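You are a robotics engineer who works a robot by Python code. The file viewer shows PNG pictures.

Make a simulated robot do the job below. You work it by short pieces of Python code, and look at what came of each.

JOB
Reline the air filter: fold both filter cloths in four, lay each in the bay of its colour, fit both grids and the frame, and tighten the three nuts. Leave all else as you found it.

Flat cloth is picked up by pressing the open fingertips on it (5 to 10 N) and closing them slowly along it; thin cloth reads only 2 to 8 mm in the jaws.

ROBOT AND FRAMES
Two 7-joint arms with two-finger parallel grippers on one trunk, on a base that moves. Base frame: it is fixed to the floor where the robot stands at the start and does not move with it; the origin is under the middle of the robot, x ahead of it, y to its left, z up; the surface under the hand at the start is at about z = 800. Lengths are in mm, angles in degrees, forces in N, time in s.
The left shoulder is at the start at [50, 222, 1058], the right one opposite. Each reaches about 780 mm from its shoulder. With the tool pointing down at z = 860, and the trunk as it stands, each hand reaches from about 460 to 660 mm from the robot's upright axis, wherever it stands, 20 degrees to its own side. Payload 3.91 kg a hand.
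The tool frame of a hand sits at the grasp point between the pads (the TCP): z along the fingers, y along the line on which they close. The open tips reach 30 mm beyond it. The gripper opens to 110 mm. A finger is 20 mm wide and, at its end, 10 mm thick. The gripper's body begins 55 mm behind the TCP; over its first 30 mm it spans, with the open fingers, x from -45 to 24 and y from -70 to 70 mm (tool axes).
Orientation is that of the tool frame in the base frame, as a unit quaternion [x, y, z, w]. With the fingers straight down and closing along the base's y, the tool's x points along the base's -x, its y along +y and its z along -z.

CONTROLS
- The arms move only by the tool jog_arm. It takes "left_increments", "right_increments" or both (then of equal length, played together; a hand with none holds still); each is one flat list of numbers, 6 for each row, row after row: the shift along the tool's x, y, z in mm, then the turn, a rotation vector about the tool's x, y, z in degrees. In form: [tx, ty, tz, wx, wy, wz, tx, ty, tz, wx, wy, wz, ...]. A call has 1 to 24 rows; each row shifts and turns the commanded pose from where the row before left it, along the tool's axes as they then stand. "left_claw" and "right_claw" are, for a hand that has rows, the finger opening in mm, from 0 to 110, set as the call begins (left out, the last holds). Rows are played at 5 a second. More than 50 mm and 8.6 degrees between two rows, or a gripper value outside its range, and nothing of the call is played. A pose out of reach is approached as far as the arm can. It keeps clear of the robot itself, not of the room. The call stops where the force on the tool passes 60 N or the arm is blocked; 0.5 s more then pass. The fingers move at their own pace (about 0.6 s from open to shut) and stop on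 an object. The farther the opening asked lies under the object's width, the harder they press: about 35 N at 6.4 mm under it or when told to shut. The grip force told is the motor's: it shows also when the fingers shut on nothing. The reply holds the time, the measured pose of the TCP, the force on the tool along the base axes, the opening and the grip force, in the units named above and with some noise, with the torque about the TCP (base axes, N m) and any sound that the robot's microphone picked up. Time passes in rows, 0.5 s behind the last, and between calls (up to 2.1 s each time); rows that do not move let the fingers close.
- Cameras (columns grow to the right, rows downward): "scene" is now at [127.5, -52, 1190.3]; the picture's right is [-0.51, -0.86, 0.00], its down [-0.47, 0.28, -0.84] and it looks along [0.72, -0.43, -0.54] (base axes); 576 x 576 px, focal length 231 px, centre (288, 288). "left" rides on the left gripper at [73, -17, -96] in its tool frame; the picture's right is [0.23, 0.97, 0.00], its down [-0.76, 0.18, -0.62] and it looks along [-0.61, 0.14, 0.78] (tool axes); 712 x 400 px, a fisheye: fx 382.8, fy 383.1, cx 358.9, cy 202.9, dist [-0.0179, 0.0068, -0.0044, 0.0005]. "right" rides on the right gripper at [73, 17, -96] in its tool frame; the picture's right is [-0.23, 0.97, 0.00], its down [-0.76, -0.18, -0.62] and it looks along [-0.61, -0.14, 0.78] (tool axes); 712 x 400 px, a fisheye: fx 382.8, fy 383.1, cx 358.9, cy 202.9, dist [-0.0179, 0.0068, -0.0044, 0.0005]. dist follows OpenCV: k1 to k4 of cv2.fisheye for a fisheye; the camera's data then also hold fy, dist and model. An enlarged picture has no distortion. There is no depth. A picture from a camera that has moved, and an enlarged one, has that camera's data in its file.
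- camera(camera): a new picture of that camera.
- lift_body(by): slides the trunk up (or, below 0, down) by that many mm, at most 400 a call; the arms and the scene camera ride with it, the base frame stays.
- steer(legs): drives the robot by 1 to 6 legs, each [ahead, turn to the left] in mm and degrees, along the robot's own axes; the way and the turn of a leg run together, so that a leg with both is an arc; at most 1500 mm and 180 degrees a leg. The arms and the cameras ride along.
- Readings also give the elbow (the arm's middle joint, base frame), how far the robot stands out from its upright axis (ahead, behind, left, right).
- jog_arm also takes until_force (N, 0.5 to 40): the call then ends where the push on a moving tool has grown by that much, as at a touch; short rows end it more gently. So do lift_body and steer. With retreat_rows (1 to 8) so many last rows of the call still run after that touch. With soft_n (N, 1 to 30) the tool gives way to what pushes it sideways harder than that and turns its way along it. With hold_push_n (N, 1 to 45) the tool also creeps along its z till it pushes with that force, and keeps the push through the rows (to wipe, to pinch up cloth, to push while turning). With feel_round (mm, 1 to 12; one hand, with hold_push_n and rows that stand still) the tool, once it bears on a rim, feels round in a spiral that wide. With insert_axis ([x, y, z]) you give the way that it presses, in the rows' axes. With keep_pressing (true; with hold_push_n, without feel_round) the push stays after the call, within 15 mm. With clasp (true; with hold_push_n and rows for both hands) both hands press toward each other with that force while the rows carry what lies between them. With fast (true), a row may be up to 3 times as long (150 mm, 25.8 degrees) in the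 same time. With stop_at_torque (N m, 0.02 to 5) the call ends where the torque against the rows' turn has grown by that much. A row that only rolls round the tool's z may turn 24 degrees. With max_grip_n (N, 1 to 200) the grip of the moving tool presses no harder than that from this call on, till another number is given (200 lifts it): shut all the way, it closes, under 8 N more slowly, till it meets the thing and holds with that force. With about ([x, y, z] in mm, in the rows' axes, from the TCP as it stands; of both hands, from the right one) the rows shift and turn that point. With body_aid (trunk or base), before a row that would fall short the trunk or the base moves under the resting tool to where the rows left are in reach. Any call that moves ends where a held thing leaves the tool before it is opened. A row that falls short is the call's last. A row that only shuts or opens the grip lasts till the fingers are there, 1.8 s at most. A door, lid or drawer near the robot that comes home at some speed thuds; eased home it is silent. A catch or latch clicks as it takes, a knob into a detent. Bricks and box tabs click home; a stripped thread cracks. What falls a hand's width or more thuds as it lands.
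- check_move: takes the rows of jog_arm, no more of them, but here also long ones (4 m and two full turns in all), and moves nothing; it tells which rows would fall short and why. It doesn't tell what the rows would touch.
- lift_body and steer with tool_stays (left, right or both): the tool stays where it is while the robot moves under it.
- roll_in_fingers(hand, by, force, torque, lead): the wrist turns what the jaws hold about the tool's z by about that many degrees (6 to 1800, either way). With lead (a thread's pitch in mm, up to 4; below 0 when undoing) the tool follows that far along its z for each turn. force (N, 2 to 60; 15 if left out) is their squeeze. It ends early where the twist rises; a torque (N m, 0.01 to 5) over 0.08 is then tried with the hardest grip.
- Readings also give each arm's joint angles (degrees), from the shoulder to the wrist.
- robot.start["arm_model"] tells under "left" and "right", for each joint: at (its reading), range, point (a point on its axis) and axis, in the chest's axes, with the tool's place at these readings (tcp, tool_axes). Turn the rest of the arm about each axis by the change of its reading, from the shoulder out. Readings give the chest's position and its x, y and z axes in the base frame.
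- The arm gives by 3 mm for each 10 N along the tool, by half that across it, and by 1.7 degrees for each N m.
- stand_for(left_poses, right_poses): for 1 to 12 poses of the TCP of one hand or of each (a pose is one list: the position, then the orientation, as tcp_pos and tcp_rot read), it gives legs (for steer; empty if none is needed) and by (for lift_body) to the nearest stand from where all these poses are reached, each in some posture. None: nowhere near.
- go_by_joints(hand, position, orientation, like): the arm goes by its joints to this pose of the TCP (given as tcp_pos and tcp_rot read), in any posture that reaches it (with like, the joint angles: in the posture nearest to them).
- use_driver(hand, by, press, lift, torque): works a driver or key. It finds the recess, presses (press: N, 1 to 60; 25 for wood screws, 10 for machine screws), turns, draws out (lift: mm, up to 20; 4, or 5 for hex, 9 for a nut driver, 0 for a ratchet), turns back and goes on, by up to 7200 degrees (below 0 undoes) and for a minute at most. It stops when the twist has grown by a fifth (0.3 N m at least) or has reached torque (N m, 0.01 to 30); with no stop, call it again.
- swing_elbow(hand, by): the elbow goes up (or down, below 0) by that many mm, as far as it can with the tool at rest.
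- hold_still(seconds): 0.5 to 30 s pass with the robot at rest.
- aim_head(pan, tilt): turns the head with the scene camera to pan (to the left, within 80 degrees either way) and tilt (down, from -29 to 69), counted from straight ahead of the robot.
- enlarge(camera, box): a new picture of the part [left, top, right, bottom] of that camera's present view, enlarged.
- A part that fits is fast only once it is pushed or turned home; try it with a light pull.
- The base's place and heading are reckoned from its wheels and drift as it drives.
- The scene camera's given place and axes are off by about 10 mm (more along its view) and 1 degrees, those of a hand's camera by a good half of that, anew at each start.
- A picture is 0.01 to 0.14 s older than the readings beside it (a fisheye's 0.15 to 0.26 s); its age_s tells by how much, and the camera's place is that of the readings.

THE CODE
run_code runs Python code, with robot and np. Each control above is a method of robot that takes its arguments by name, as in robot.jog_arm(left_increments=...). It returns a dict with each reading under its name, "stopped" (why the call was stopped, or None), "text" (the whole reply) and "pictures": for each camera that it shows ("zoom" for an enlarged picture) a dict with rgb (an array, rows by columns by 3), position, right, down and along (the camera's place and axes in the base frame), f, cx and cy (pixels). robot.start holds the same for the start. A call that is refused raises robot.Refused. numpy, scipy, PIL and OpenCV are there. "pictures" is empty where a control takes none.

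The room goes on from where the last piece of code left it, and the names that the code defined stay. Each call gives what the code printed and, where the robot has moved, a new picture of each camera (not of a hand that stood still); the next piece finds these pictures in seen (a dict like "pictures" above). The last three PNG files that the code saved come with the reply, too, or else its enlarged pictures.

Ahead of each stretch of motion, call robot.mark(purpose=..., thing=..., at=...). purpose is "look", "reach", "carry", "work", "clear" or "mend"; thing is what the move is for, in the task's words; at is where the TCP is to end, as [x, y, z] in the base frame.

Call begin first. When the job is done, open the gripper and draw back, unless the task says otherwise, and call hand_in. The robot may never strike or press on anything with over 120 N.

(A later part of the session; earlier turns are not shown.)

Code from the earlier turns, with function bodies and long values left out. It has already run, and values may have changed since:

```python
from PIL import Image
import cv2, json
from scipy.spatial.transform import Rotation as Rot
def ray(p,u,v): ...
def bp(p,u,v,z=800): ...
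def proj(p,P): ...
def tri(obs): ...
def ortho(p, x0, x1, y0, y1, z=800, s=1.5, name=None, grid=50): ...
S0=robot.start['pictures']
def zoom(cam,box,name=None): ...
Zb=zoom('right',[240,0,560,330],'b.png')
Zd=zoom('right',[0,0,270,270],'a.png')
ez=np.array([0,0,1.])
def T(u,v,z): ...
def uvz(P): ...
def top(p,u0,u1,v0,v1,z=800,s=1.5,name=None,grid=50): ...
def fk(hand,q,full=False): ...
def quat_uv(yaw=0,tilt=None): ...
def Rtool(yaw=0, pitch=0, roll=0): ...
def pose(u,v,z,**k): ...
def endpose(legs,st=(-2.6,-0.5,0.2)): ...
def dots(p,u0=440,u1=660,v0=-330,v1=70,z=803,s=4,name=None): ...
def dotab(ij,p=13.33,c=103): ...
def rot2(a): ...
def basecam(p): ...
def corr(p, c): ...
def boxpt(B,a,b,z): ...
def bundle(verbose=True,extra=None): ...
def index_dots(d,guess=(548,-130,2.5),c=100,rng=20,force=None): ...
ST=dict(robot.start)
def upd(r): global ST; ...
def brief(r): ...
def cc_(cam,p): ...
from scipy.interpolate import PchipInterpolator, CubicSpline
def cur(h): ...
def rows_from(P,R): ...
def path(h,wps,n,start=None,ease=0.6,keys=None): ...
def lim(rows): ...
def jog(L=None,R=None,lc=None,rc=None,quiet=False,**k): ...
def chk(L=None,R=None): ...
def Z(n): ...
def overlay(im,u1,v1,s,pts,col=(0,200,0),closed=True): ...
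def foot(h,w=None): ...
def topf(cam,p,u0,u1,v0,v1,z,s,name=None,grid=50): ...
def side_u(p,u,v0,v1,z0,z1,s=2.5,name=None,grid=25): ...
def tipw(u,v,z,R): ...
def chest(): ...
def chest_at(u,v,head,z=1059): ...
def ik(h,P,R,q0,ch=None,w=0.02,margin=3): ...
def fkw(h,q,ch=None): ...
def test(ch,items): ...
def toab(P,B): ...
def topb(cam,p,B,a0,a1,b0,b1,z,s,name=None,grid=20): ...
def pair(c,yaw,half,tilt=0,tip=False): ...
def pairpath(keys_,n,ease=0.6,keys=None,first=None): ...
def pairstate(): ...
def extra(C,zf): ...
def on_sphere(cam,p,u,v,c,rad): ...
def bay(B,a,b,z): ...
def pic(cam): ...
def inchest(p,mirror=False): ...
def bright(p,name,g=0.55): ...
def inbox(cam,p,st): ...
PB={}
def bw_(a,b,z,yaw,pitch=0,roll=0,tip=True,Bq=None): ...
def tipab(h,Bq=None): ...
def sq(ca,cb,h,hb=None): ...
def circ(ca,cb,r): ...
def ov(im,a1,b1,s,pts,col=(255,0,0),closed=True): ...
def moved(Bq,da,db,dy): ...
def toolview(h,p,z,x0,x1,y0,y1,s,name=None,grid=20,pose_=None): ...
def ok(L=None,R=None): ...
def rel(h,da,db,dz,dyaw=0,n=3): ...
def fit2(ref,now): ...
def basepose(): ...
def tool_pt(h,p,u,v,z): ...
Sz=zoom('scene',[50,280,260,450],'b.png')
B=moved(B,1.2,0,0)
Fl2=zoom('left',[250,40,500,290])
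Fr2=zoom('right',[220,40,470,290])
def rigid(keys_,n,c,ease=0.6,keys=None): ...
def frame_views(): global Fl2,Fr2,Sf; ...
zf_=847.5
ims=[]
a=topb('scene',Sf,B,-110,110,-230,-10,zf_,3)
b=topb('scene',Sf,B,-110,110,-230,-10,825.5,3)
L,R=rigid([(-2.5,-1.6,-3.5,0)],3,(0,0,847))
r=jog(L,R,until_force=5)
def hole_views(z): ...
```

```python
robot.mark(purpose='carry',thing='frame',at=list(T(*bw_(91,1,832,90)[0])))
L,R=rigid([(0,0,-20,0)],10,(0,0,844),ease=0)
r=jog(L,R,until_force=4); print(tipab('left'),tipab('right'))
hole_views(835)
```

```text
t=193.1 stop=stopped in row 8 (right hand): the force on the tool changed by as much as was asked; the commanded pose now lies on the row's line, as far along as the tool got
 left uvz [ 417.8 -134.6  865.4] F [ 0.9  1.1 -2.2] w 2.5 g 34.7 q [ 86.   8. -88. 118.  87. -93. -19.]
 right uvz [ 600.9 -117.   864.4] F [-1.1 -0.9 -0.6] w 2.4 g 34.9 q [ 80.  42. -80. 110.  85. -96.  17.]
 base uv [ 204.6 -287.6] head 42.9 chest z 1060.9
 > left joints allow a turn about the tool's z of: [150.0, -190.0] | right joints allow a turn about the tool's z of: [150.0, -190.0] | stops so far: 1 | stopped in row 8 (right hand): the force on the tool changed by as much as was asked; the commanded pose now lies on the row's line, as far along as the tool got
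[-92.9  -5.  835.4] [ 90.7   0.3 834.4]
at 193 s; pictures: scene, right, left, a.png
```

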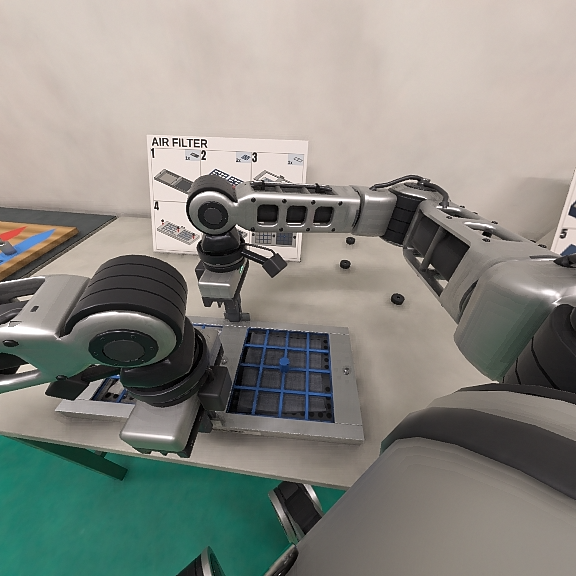

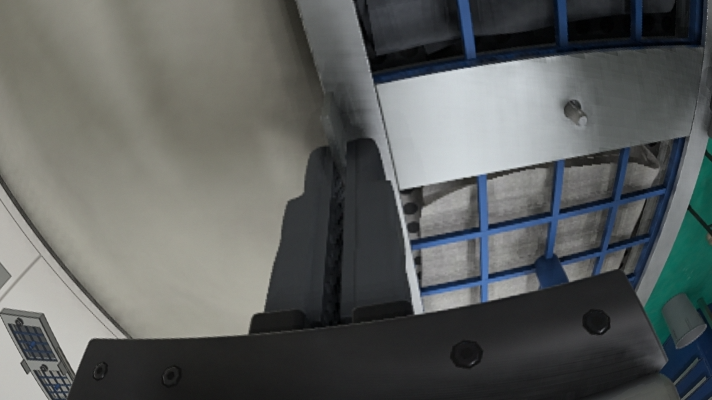

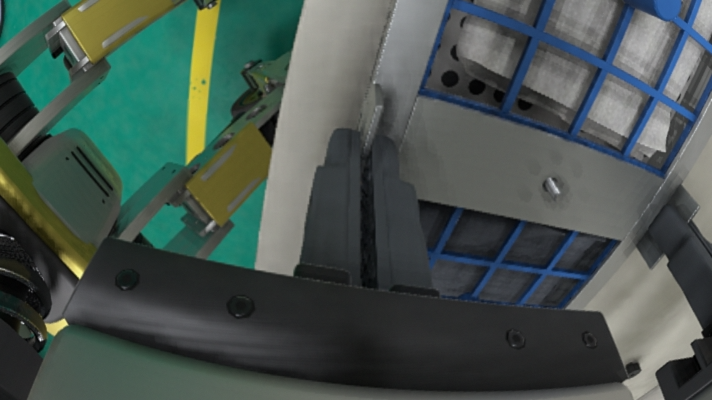

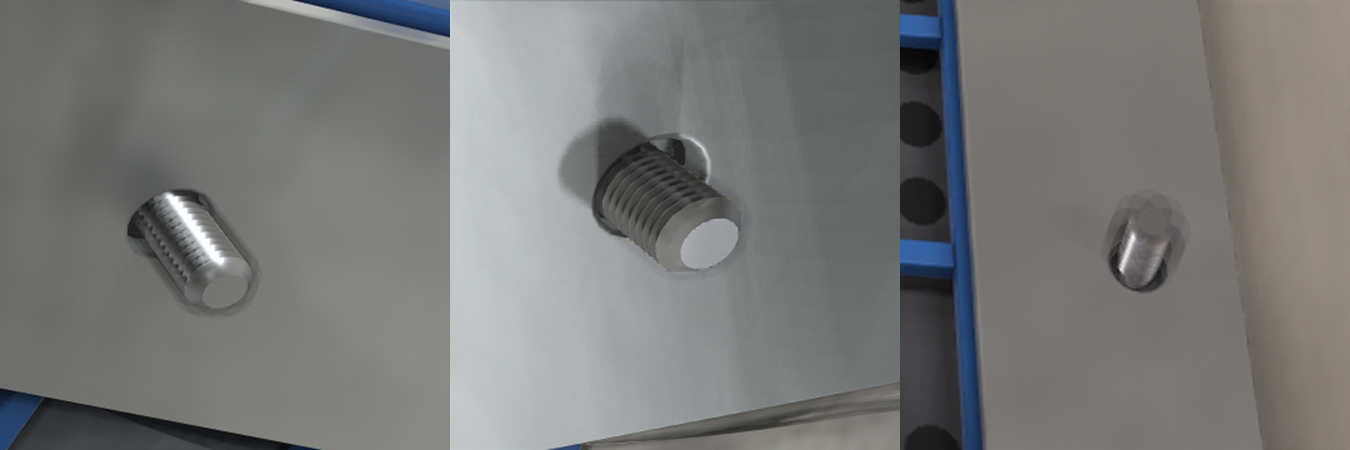

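```python
robot.mark(purpose='work',thing='frame',at=list(T(*bw_(91,1,832,90)[0])))
r=jog(Z(6),Z(6),hold_push_n=4); print(tipab('left'),tipab('right'))
p=zoom('scene',[215,300,375,460],'a.png'); p=zoom('scene',[40,360,140,460],'b.png')
cpos=basepose(); print(cpos)
def shoulder(h,bp_):
    t=np.radians(bp_[2]); sg=1 if h=='left' else -1
    return bp_[:2]+rot2(bp_[2])@[50,222*sg]
for hd in (10,20,30,39.3,50,60,70):
    s=shoulder('right',np.array([cpos[0],cpos[1],hd]))
    print(hd,s,[round(float(np.linalg.norm(s-np.array(q)))) for q in [PB['nut1'][:2],PB['nut2'][:2],PB['nut3'][:2],(0,199),(0,0),(0,-199)]])
```

```text
t=194.6 stop=None
 left uvz [ 417.1 -134.3  863.5] F [-0.   0.9  2.4] w 2.5 g 35.6 q [ 86.   8. -88. 119.  87. -93. -19.]
 right uvz [ 600.9 -117.6  864.4] F [-0.9 -1.9  4.9] w 2.4 g 35.0 q [ 80.  42. -80. 110.  85. -96.  17.]
 base uv [ 204.6 -287.6] head 42.9 chest z 1060.2
 > left joints allow a turn about the tool's z of: [150.0, -190.0] | right joints allow a turn about the tool's z of: [150.0, -190.0] | stops so far: 1
[-93.5  -4.7 833.5] [ 90.9  -0.2 834.4]
[-319.2 -145.4   39.3]
10 [-231.4 -355.3] [688, 568, 431, 601, 424, 279]
20 [-196.3 -336.9] [651, 530, 396, 571, 390, 240]
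30 [-164.9 -312.6] [617, 495, 366, 538, 353, 200]
39.3 [-139.9 -285.5] [591, 466, 344, 504, 318, 165]
50 [-117.  -249.8] [568, 441, 329, 464, 276, 128]
60 [-102.  -213.1] [555, 426, 327, 424, 236, 103]
70 [ -93.5 -174.3] [551, 421, 337, 385, 198, 97]
at 195 s; pictures: scene, a.png, b.png
```

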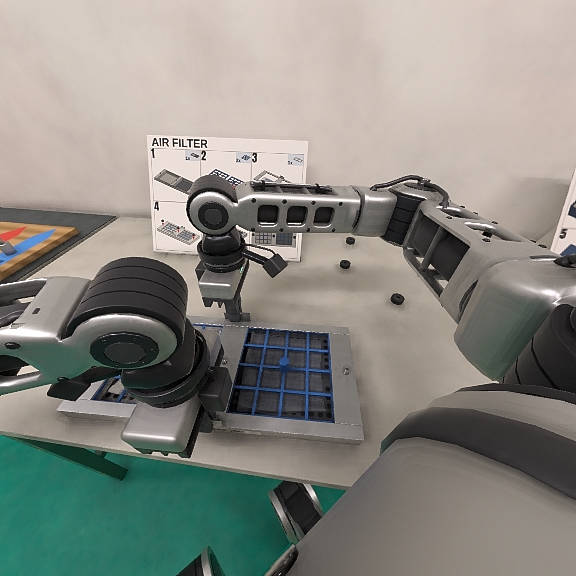

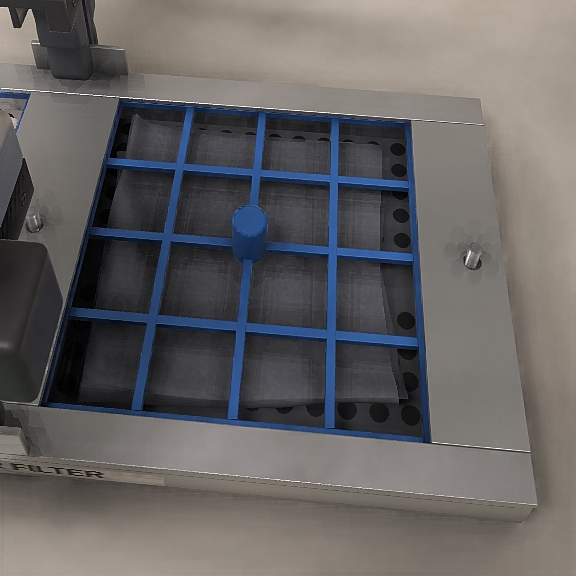

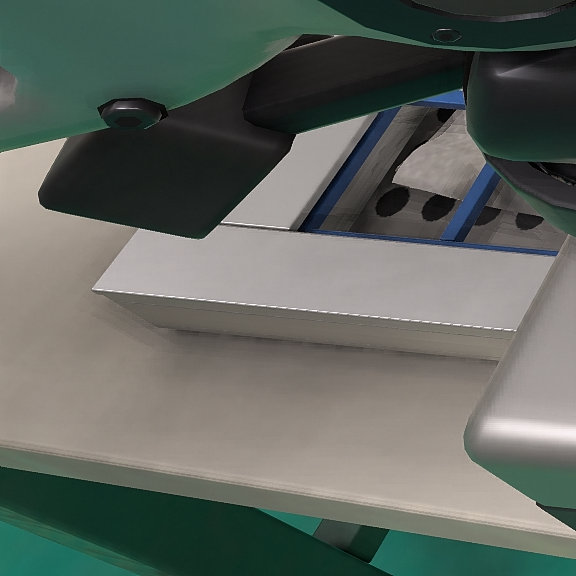

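```python
n3=PB['nut3']
L=Z(1)+path('left',[bw_(-95,-2,868,-90),bw_(-170,130,925,-65),bw_(-270,265,935,-30)],16,keys=[0,0.18,0.6,1],ease=0.5)
R=Z(1)+path('right',[bw_(92,-2,868,90),bw_(150,-190,885,90),bw_(n3[0],n3[1]+2,845,90)],16,keys=[0,0.18,0.58,1],ease=0.5)
ok(L,R)
robot.mark(purpose='reach',thing='nut',at=list(T(*bw_(n3[0],n3[1],845,90)[0])))
r=jog(L,R,30,48)
Nz=zoom('right',[280,40,440,200],'a.png')
im=topb('right',Nz,B,n3[0]-30,n3[0]+30,n3[1]-30,n3[1]+30,816,10,'b.png',grid=5); print(tipab('right'))
S7=zoom('scene',[50,280,380,460],'c.png')
```

```text
[(17.0, 38.9, 6.5), (17.0, 51.1, 0.1)] every row is in reach
Traceback (most recent call last):
  File "code96", line 5, in <module>
    ok(L,R)
    ~~^^^^^
  File "code75", line 8, in ok
    print(lm,t); assert good and all(l[1]<=50 and l[2]<=8.6 for l in lm)
                        ^^^^^^^^^^^^^^^^^^^^^^^^^^^^^^^^^^^^^^^^^^^^^^^^
AssertionError
at 195 s; pictures: scene
```

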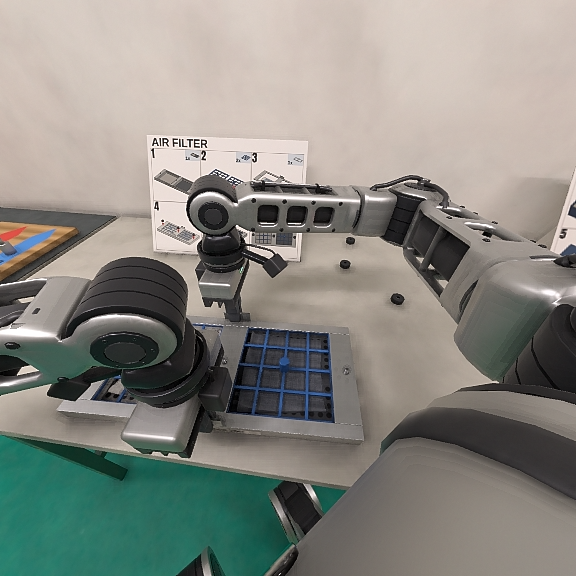

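```python
L=Z(1)+path('left',[bw_(-95,-2,868,-90),bw_(-170,130,925,-65),bw_(-270,265,935,-30)],18,keys=[0,0.18,0.6,1],ease=0.5)
R=Z(1)+path('right',[bw_(92,-2,868,90),bw_(150,-190,885,90),bw_(n3[0],n3[1]+2,845,90)],18,keys=[0,0.17,0.6,1],ease=0.5)
ok(L,R)
robot.mark(purpose='reach',thing='nut',at=list(T(*bw_(n3[0],n3[1],845,90)[0])))
r=jog(L,R,30,48)
Nz=zoom('right',[280,40,440,200],'a.png')
im=topb('right',Nz,B,n3[0]-30,n3[0]+30,n3[1]-30,n3[1]+30,816,10,'b.png',grid=5); print(tipab('right'))
S7=zoom('scene',[50,280,380,460],'c.png')
```

```text
[(19.0, 34.7, 5.9), (19.0, 42.6, 0.1)] every row is in reach
t=199.5 stop=None
 left uvz [224.2 122.9 964.8] F [-0.1  0.5 -0.8] w 29.4 g 0.0 q [  94.   78.  -72.  133.  106. -105.  -12.]
 right uvz [ 732.5 -446.1  875.6] F [-0.8  0.8  0.9] w 48.1 g 0.1 q [ 77. 105. -79. 116.  92. -88. -39.]
 base uv [ 204.6 -287.6] head 42.9 chest z 1060.4
 > left joints allow a turn about the tool's z of: [160.0, -180.0] | right joints allow a turn about the tool's z of: [210.0, -130.0] | stops so far: 1
[ 200.2 -337.   845.6]
at 199 s; pictures: scene, right, left, a.png, b.png, c.png
```

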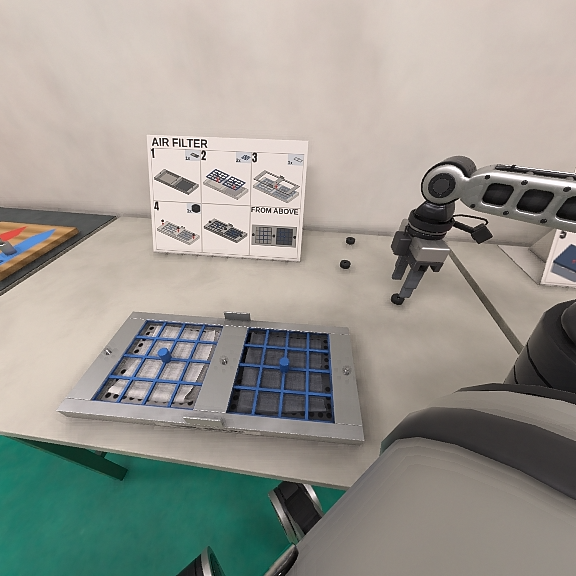

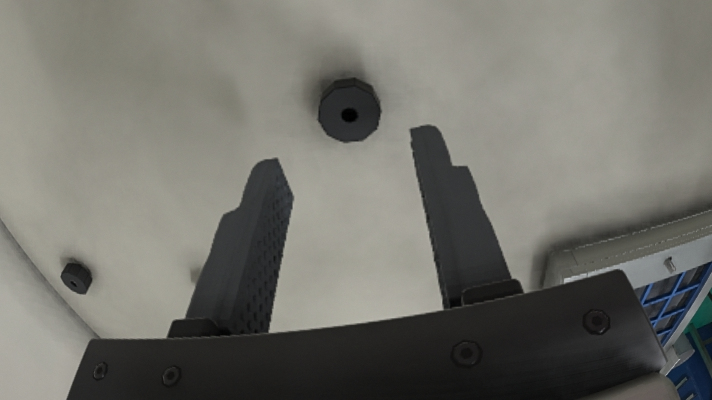

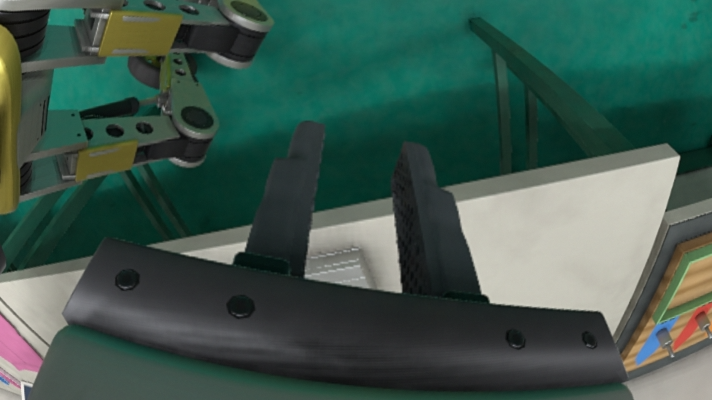

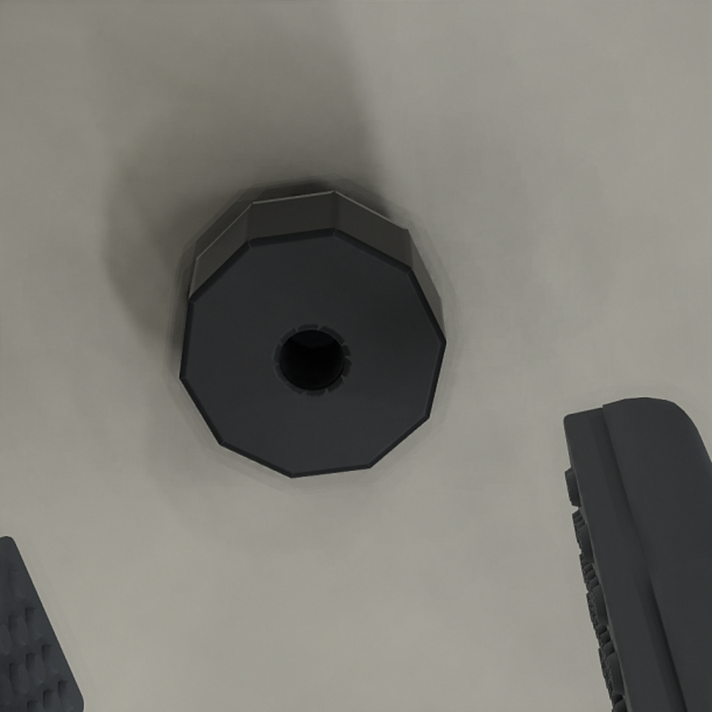

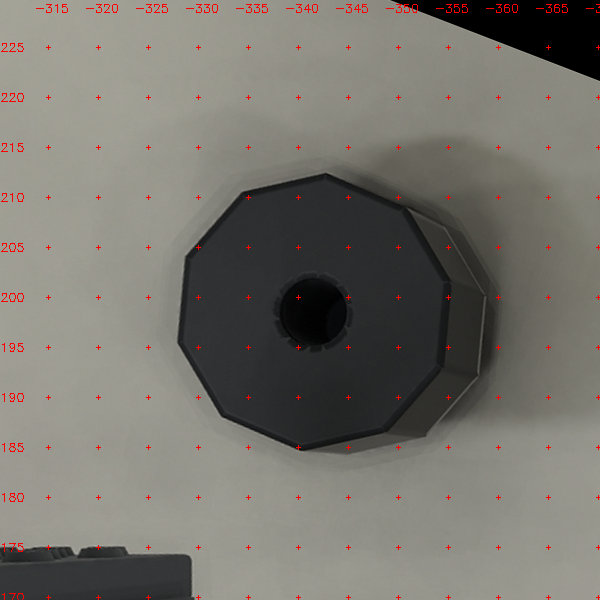

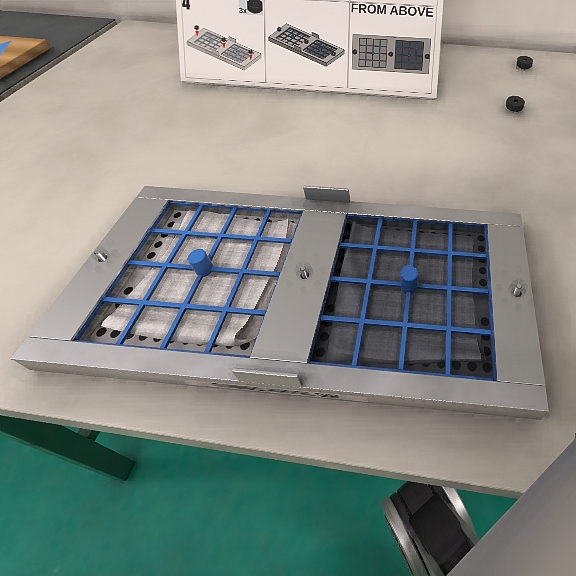

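```python
def grab(a,b,yaw,z=804.5):
    w=bw_(a,b,z,yaw)
    R=path('right',[bw_(a,b,823,yaw),w],6,keys=[0,0.6,1]); ok(None,R)
    robot.mark(purpose='reach',thing='nut',at=list(T(*w[0])))
    r=jog(None,R,None,42,until_force=5,quiet=True); print(tipab('right'),r['stopped'])
    r=jog(None,Z(5),None,0,max_grip_n=25)
    assert 22<r['right_gripper_width']<30
grab(198.5,-341.6,103)
Nz=zoom('right',[280,90,420,230],'a.png')
toolview('right',Nz,ST['right_tcp_pos'][2]-816,-25,25,-25,25,12,'b.png',grid=5)
```

```text
[(6.0, 9.2, 4.6)] every row is in reach
[ 197.8 -343.8  804.3] None
t=203.2 stop=None
 left uvz [224.3 122.7 964.7] F [-0.3 -0.2 -0.5] w 29.4 g 0.2 q [  94.   78.  -72.  133.  106. -105.  -12.]
 right uvz [ 730.8 -453.2  834. ] F [-0.  -0.8 -0.1] w 25.8 g 20.9 q [ 73. 105. -84. 116.  89. -79. -52.]
 base uv [ 204.6 -287.6] head 42.9 chest z 1060.4
 > right joints allow a turn about the tool's z of: [220.0, -120.0] | stops so far: 1
at 203 s; pictures: scene, right, a.png, b.png
```

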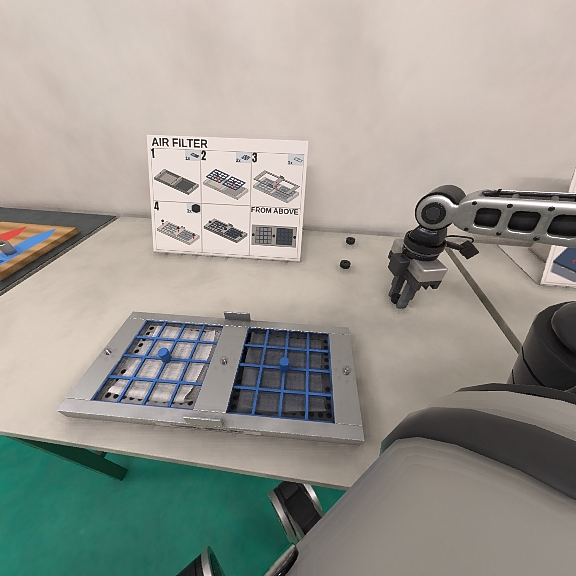

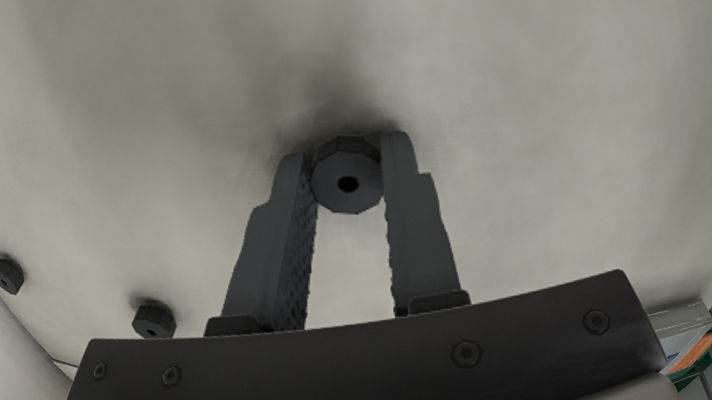

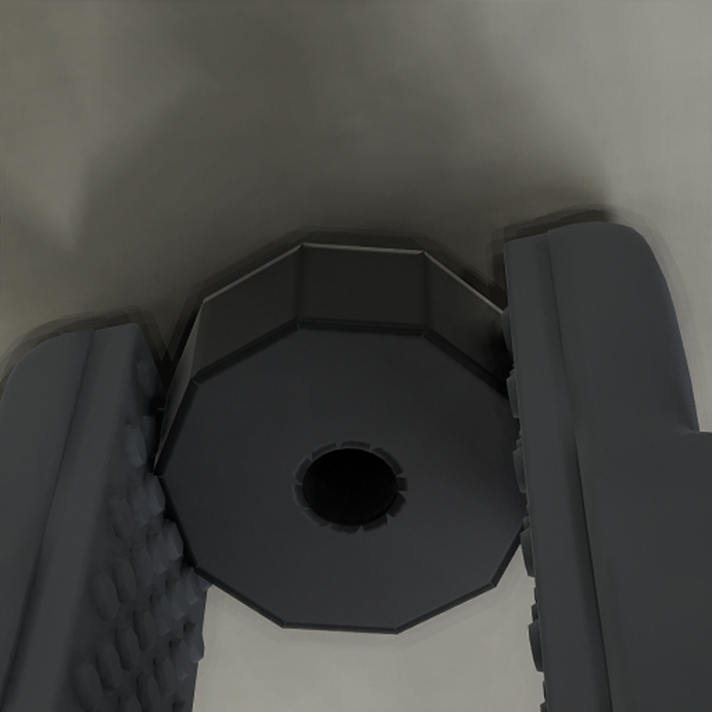

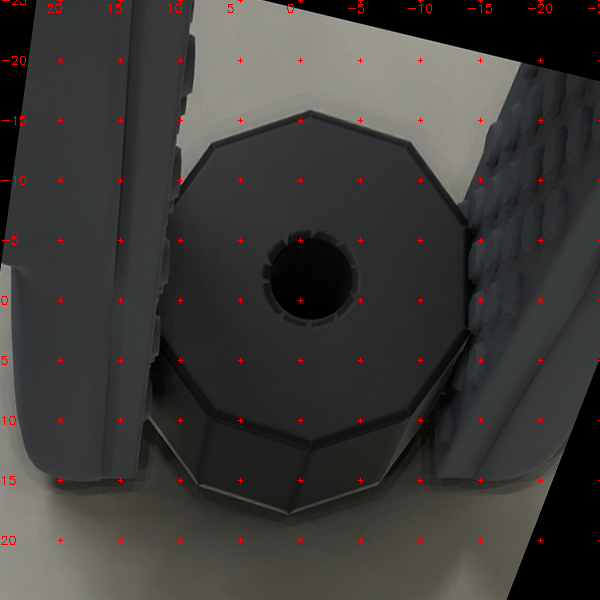

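```python
def padview(p,P,R_,y,name=None,s=10):
    p=cc_('right',p); Zz,X=np.meshgrid(np.arange(-15,38,1/s),np.arange(-20,20,1/s),indexing='ij')
    W=P+R_.apply(np.stack([X,np.full_like(X,y),Zz],-1).reshape(-1,3)); uv=proj(p,W).reshape(*X.shape,2).astype(np.float32)
    im=cv2.remap(p['rgb'],uv[...,0],uv[...,1],cv2.INTER_CUBIC); im=np.ascontiguousarray((255*(im/255.)**0.6).astype(np.uint8))
    for x in (-10,0,10): cv2.line(im,(int((x+20)*s),0),(int((x+20)*s),im.shape[0]),(255,0,0),1)
    cv2.line(im,(0,45*s),(im.shape[1],45*s),(255,0,0),1)
    return im
P0=np.array(robot.start['right_tcp_pos']); R0=Rot.from_quat(robot.start['right_tcp_rot'])
ims=[padview(Zb,P0,R0,55-0.9),padview(Zd,P0,R0,-55-0.9),padview(S0['right'],P0,R0,-55-0.9)]
Image.fromarray(np.hstack(ims)).save('a.png')
```

```text
at 203 s; pictures: a.png
```

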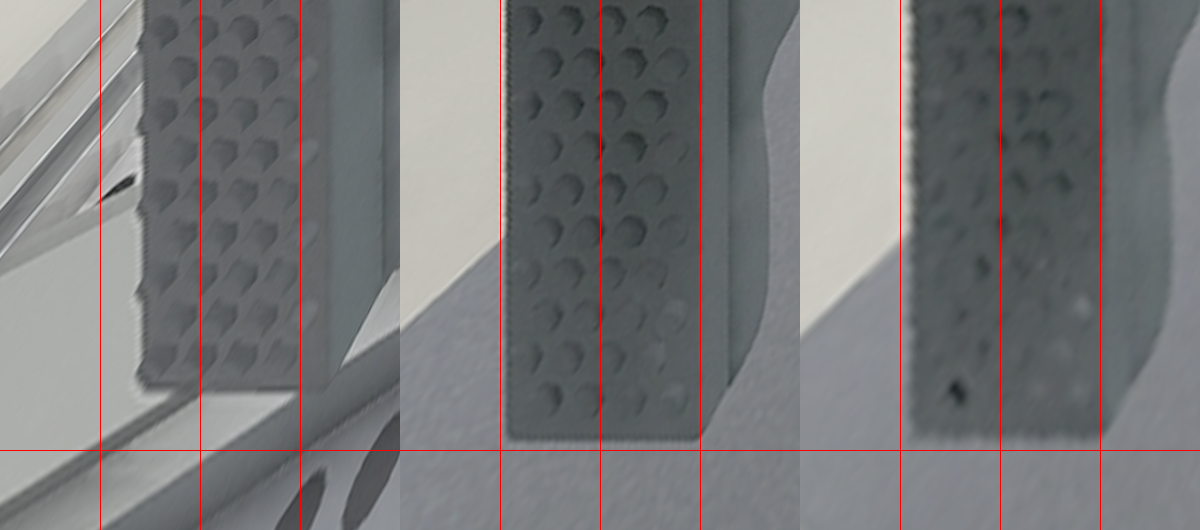

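```python
robot.mark(purpose='carry',thing='nut',at=list(T(*bw_(0,-1.7,872,90)[0])))
R=path('right',[bw_(194,-338,845,101),bw_(95,-160,890,95),bw_(0,-2,874,90)],17,keys=[0,0.16,0.58,1],ease=0.5); ok(None,R)
r=jog(None,R); print(tipab('right'))
def nutview(c,zs=839.5,zn=18):
    global Nz,Sz
    Nz=zoom('right',[270,40,430,220])
    a=toolview('right',Nz,zn,-22,22,-22,22,12,grid=5)
    b=toolview('right',Nz,ST['right_tcp_pos'][2]-zs,-22,22,-22,22,12,grid=5)
    Image.fromarray(np.hstack([a,b])).save('a.png')
    u,v=proj(cc_('scene',pic('scene')),boxpt(B,c[0],c[1],850)); Sz=zoom('scene',[u-30,v-35,u+30,v+25],'b.png')
nutview((0,0))
```

```text
[(17.0, 46.9, 1.1)] every row is in reach
t=207.1 stop=None
 left uvz [224.2 122.6 964.5] F [-1.   0.2 -0.1] w 29.4 g 0.1 q [  96.   78.  -74.  133.  106. -105.  -12.]
 right uvz [ 507.9 -127.   904.9] F [ 0.5 -0.3 -0.1] w 25.8 g 20.5 q [  85.   34.  -77.  123.   91. -100.   38.]
 base uv [ 204.6 -287.6] head 42.9 chest z 1061.4
 > right joints allow a turn about the tool's z of: [130.0, -210.0] | stops so far: 1
[ -2.4  -3.1 874.9]
at 207 s; pictures: scene, right, a.png, b.png
```

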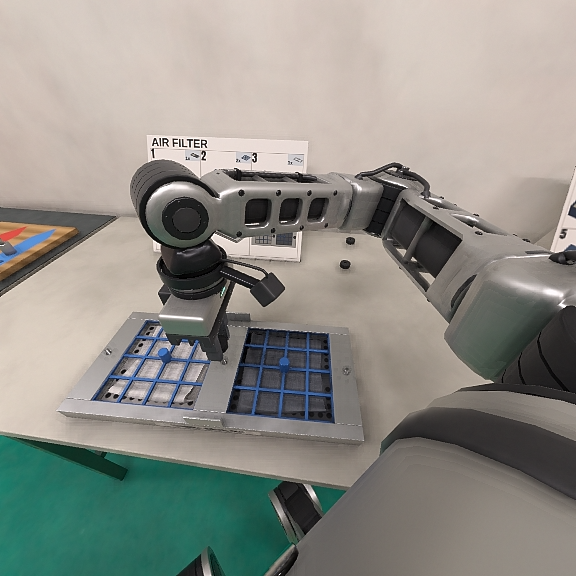

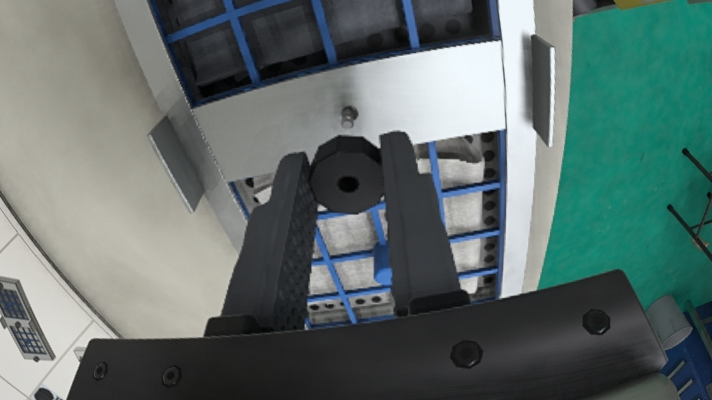

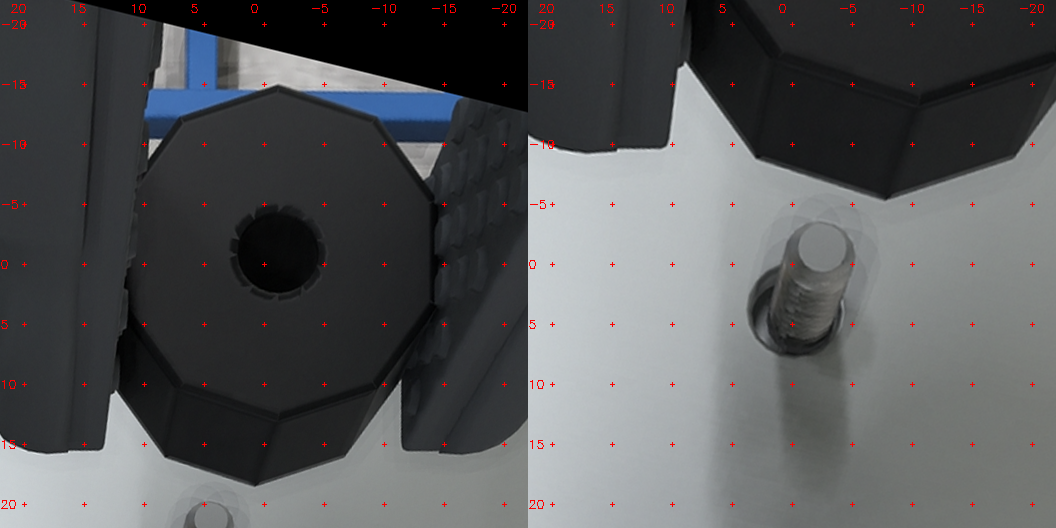

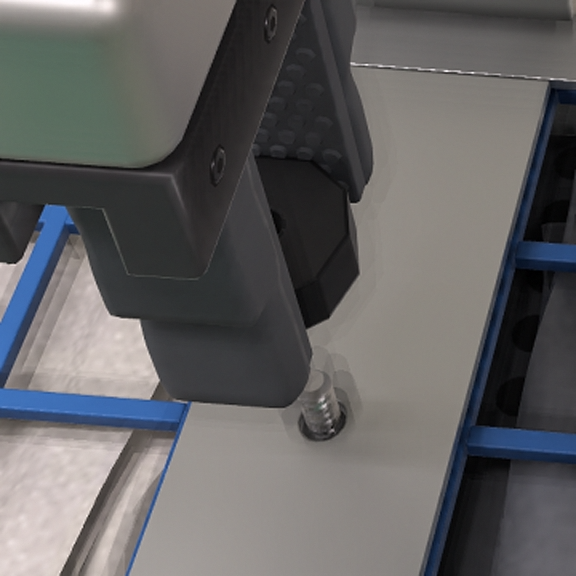

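```python
Wz=zoom('right',[150,0,560,260])
im=topb('right',Wz,B,-100,100,-40,40,828.5,5,'a.png',grid=10)
```

```text
at 207 s; pictures: a.png
```

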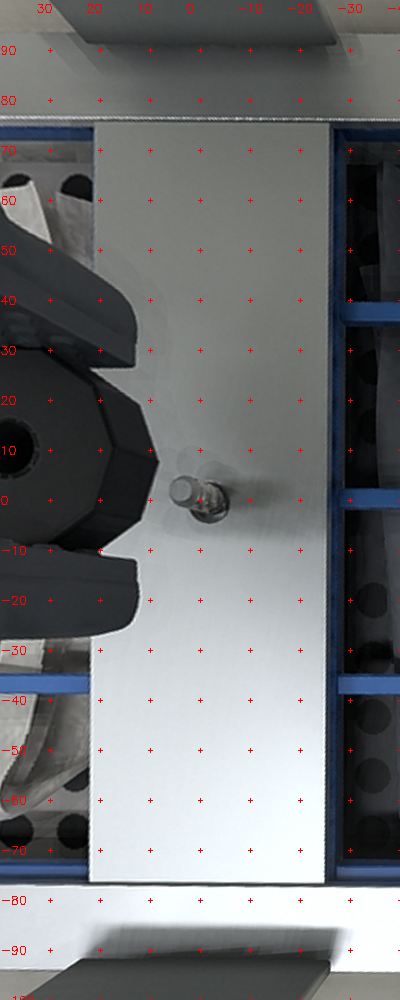

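```python
robot.mark(purpose='carry',thing='nut',at=list(T(*bw_(-1,-3,843,90)[0])))
r=jog(None,[0,-0.6,8,0,0,0, 0,-0.65,9,0,0,0, 0,0,7,0,0,0]+[0,0,2,0,0,0]*7,until_force=3); print(tipab('right'))
u,v=proj(cc_('scene',pic('scene')),boxpt(B,0,0,840)); Sz=zoom('scene',[u-30,v-35,u+30,v+25],'b.png')
Nz=zoom('right',[280,90,420,230],'a.png')
```

```text
t=209.7 stop=stopped in row 9 (right hand): the force on the tool changed by as much as was asked; the commanded pose now lies on the row's line, as far along as the tool got
 left uvz [224.1 122.6 964.4] F [ 0.1 -0.6 -0.3] w 29.4 g 0.0 q [  96.   78.  -74.  133.  106. -105.  -12.]
 right uvz [ 511.4 -124.9  872.4] F [0.4 0.7 0.5] w 25.8 g 20.8 q [ 81.  35. -80. 123.  86. -98.  36.]
 base uv [ 204.6 -287.6] head 42.9 chest z 1061.3
 > right joints allow a turn about the tool's z of: [130.0, -200.0] | stops so far: 1 | stopped in row 9 (right hand): the force on the tool changed by as much as was asked; the commanded pose now lies on the row's line, as far along as the tool got
[  1.4  -1.3 842.4]
at 210 s; pictures: scene, right, b.png, a.png
```

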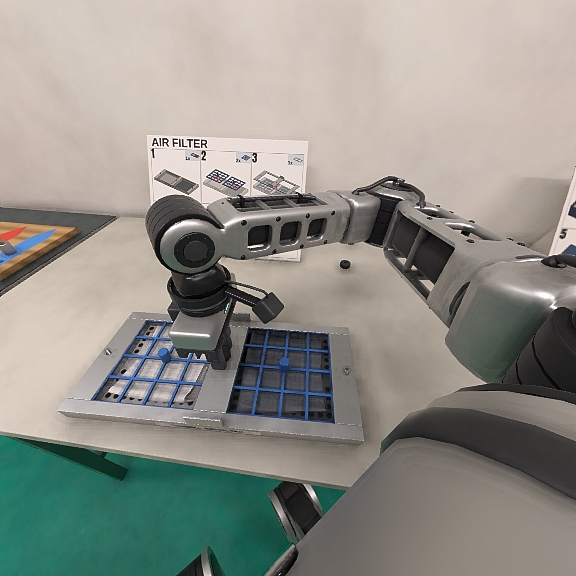

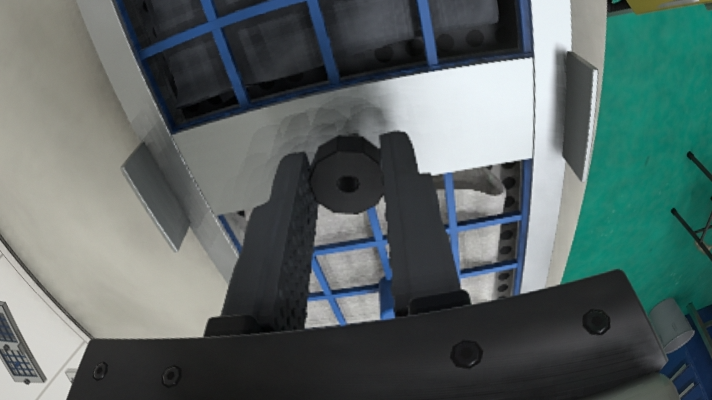

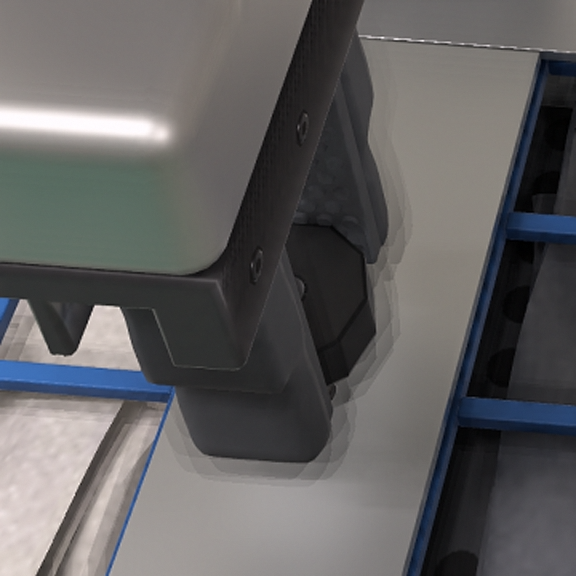

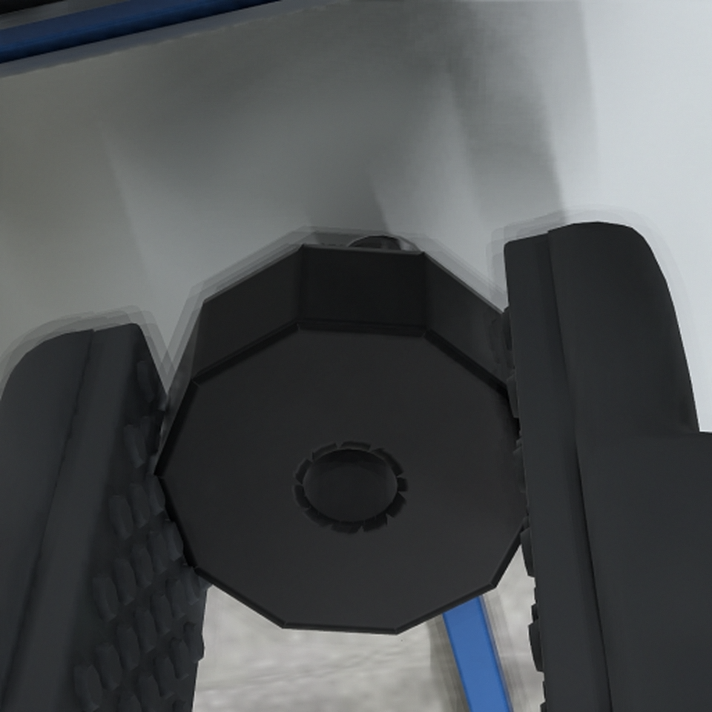

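```python
def nutcheck(c,zfr=830):
    global Wz
    Wz=zoom('right',[150,20,560,280])
    a=topb('right',Wz,B,-100,100,c[1]-40,c[1]+40,zfr,5,grid=10)
    b=topb('right',Wz,B,-100,100,c[1]-40,c[1]+40,Wz['position'][2]-113.8,5,grid=10)
    Image.fromarray(np.hstack([a,b])).save('a.png'); print(toab(cc_('right',Wz)['position'],B))
nutcheck((0,0))
```

```text
[-20.6 -77.  964.3]
at 210 s; pictures: a.png
```

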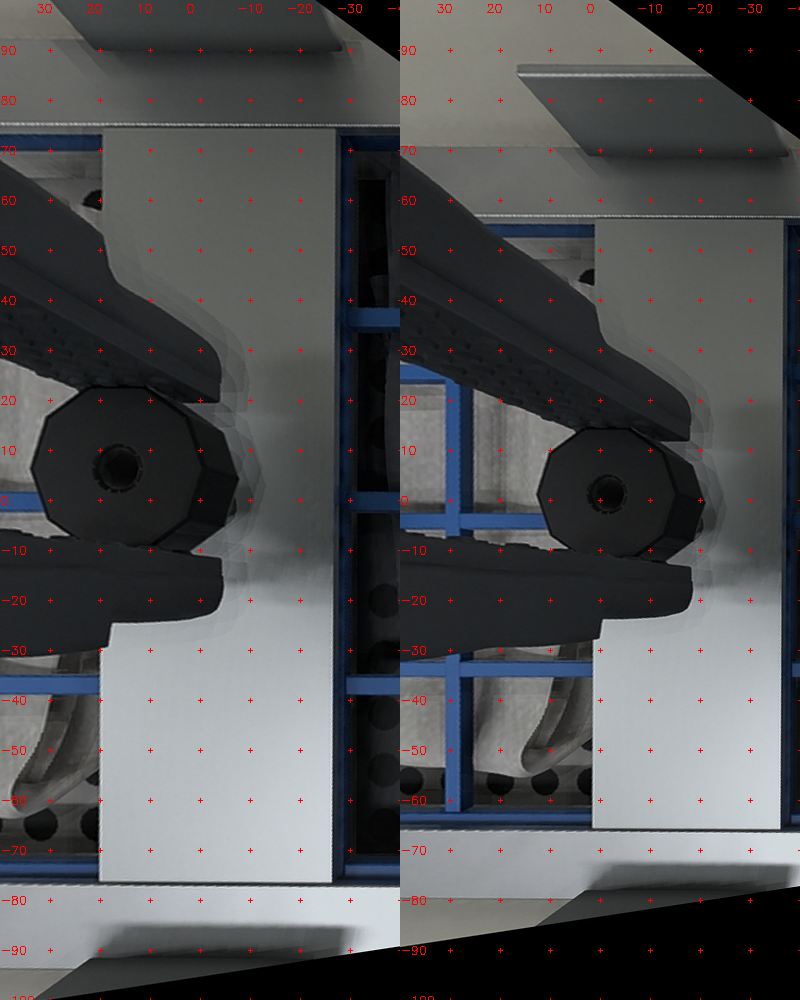

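```python
sN=inbox('scene',Sz,B); rN=inbox('right',Nz,B)
for a_,b_ in (((374,325),(428,332)),((367,256),(298,325)),((334,224),(195,378))):
    print(tri([(sN,*a_),(rN,*b_)]))
print('nut ctr hand',[bp(rN,351,486,z) for z in (853,854.5,856)])
print('nut vertex -b scene',[bp(sN,374,325,z) for z in (853,854.5,856)])
s7=inbox('scene',S7,B)
Image.fromarray(S7['rgb'][250:300,280:330]).resize((500,500),Image.BICUBIC).save('a.png')
print('stud scene',[bp(s7,303,268,z) for z in (839,840.5,842)])
print('frame hole',bp(sN,331,400,830))
```

```text
(array([ -8.7, -18.9, 864.5]), [1.0390103051306276, 1.0390103051306303])
(array([  0.9, -17.7, 864.7]), [2.453734868112529, 2.4537348681126145])
(array([ 12. ,  -8.1, 854.3]), [3.604857584595276, 3.6048575845952007])
nut ctr hand [array([  1.7,   0.5, 853. ]), array([  1.4,  -0.5, 854.5]), array([  1.1,  -1.6, 856. ])]
nut vertex -b scene [array([ -2.7, -16.3, 853. ]), array([ -3.5, -16.8, 854.5]), array([ -4.4, -17.2, 856. ])]
stud scene [array([ -0.3,  -1.5, 839. ]), array([ -1.1,  -2. , 840.5]), array([ -2. ,  -2.5, 842. ])]
frame hole [ -3.9  -5.7 830. ]
at 210 s; pictures: a.png
```

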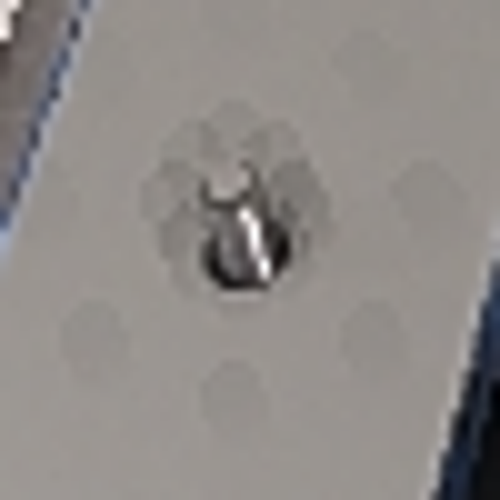

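```python
robot.mark(purpose='work',thing='nut',at=list(T(*bw_(0,-3,841,90)[0])))
r=jog(None,Z(3),hold_push_n=8,feel_round=3); print(tipab('right'),r['right_torque'])
nutcheck((0,0))
```

```text
t=214.3 stop=stopped in row 3 (right hand): it sank and bears again, or is held from two sides; the commanded pose is now the measured one
 left uvz [224.2 122.7 964.6] F [ 0.2 -0.   0.5] w 29.4 g 0.0 q [  96.   78.  -74.  133.  106. -105.  -12.]
 right uvz [ 509.6 -126.1  867.1] F [0.7 1.  0.1] w 25.8 g 20.9 q [ 80.  35. -81. 123.  85. -97.  37.]
 base uv [ 204.6 -287.6] head 42.9 chest z 1061.2
 > right joints allow a turn about the tool's z of: [130.0, -200.0] | the right tool went since the first touch: [-1.6, -0.5, -6.9] | stops so far: 1 | stopped in row 3 (right hand): it sank and bears again, or is held from two sides; the commanded pose is now the measured one
[ -0.6  -2.4 837.1] [0.0, 0.02, 0.03]
[-22.8 -75.7 957.7]
at 214 s; pictures: scene, right, a.png
```

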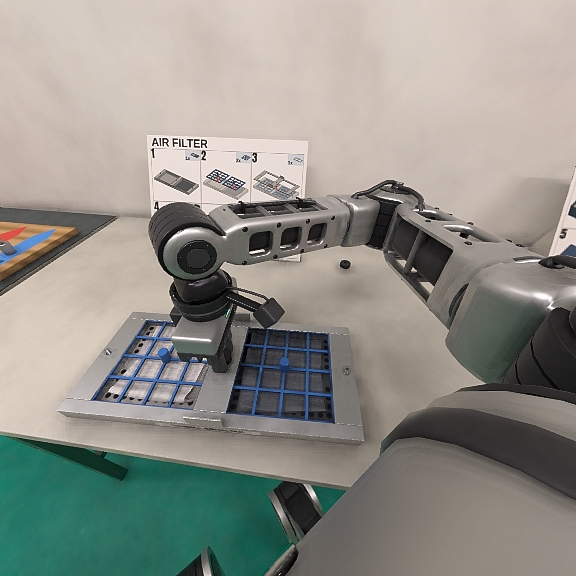

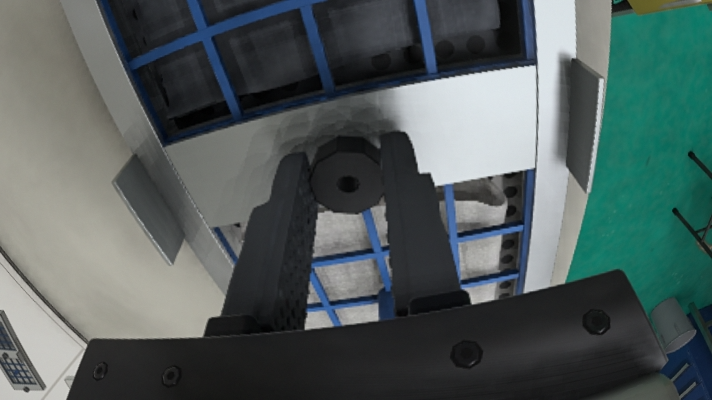

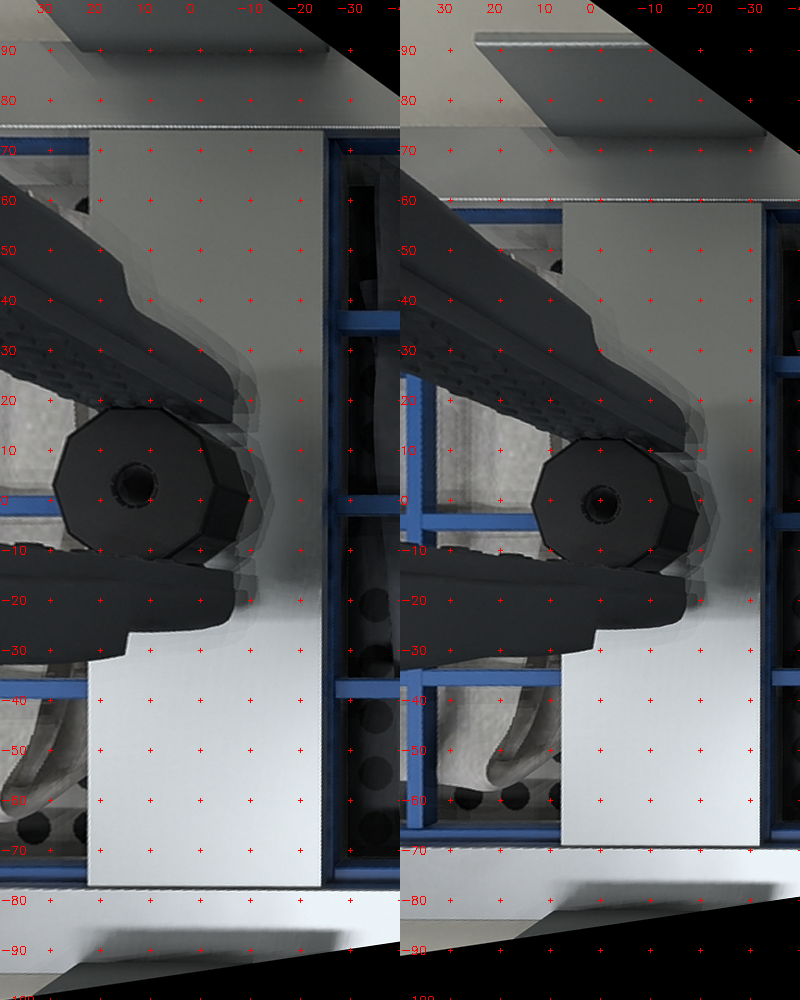

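```python
def extra_text(r):
    return ' | '.join(l for l in r['text'].split('\n') if not any(l.startswith(p) for p in ('clock','left_','right_','trunk travel','robot x','stands out','chest ','head pan')))
r=jog(None,Z(1)+[-1.4,0,0,0,0,0],None,33,quiet=True)
r=upd(robot.roll_in_fingers(hand='right',by=720,force=15,torque=0.4,lead=1.0)); brief(r); print(extra_text(r),tipab('right'),r['right_torque'])
Nz=zoom('right',[280,90,420,230],'a.png')
u,v=proj(cc_('scene',pic('scene')),boxpt(B,0,0,840)); Sz=zoom('scene',[u-30,v-35,u+30,v+25],'b.png')
```

```text
t=261.5 stop=None
 left uvz [224.2 122.6 964.5] F [ 0.4  0.8 -0.3] w 29.4 g 0.2 q [  96.   78.  -74.  132.  106. -105.  -12.]
 right uvz [ 509.3 -125.6  864. ] F [-0.   0.1  0.6] w 41.1 g 0.0 q [  68.   32.  -68.  124.   78. -108.   36.]
 base uv [ 204.6 -287.6] head 42.9 chest z 1060.5
stops so far: 1 | fingers rolled: 720.0 | strokes: 6 [ -0.7  -1.5 834. ] [-0.01, -0.04, 0.01]
at 262 s; pictures: scene, right, a.png, b.png
```

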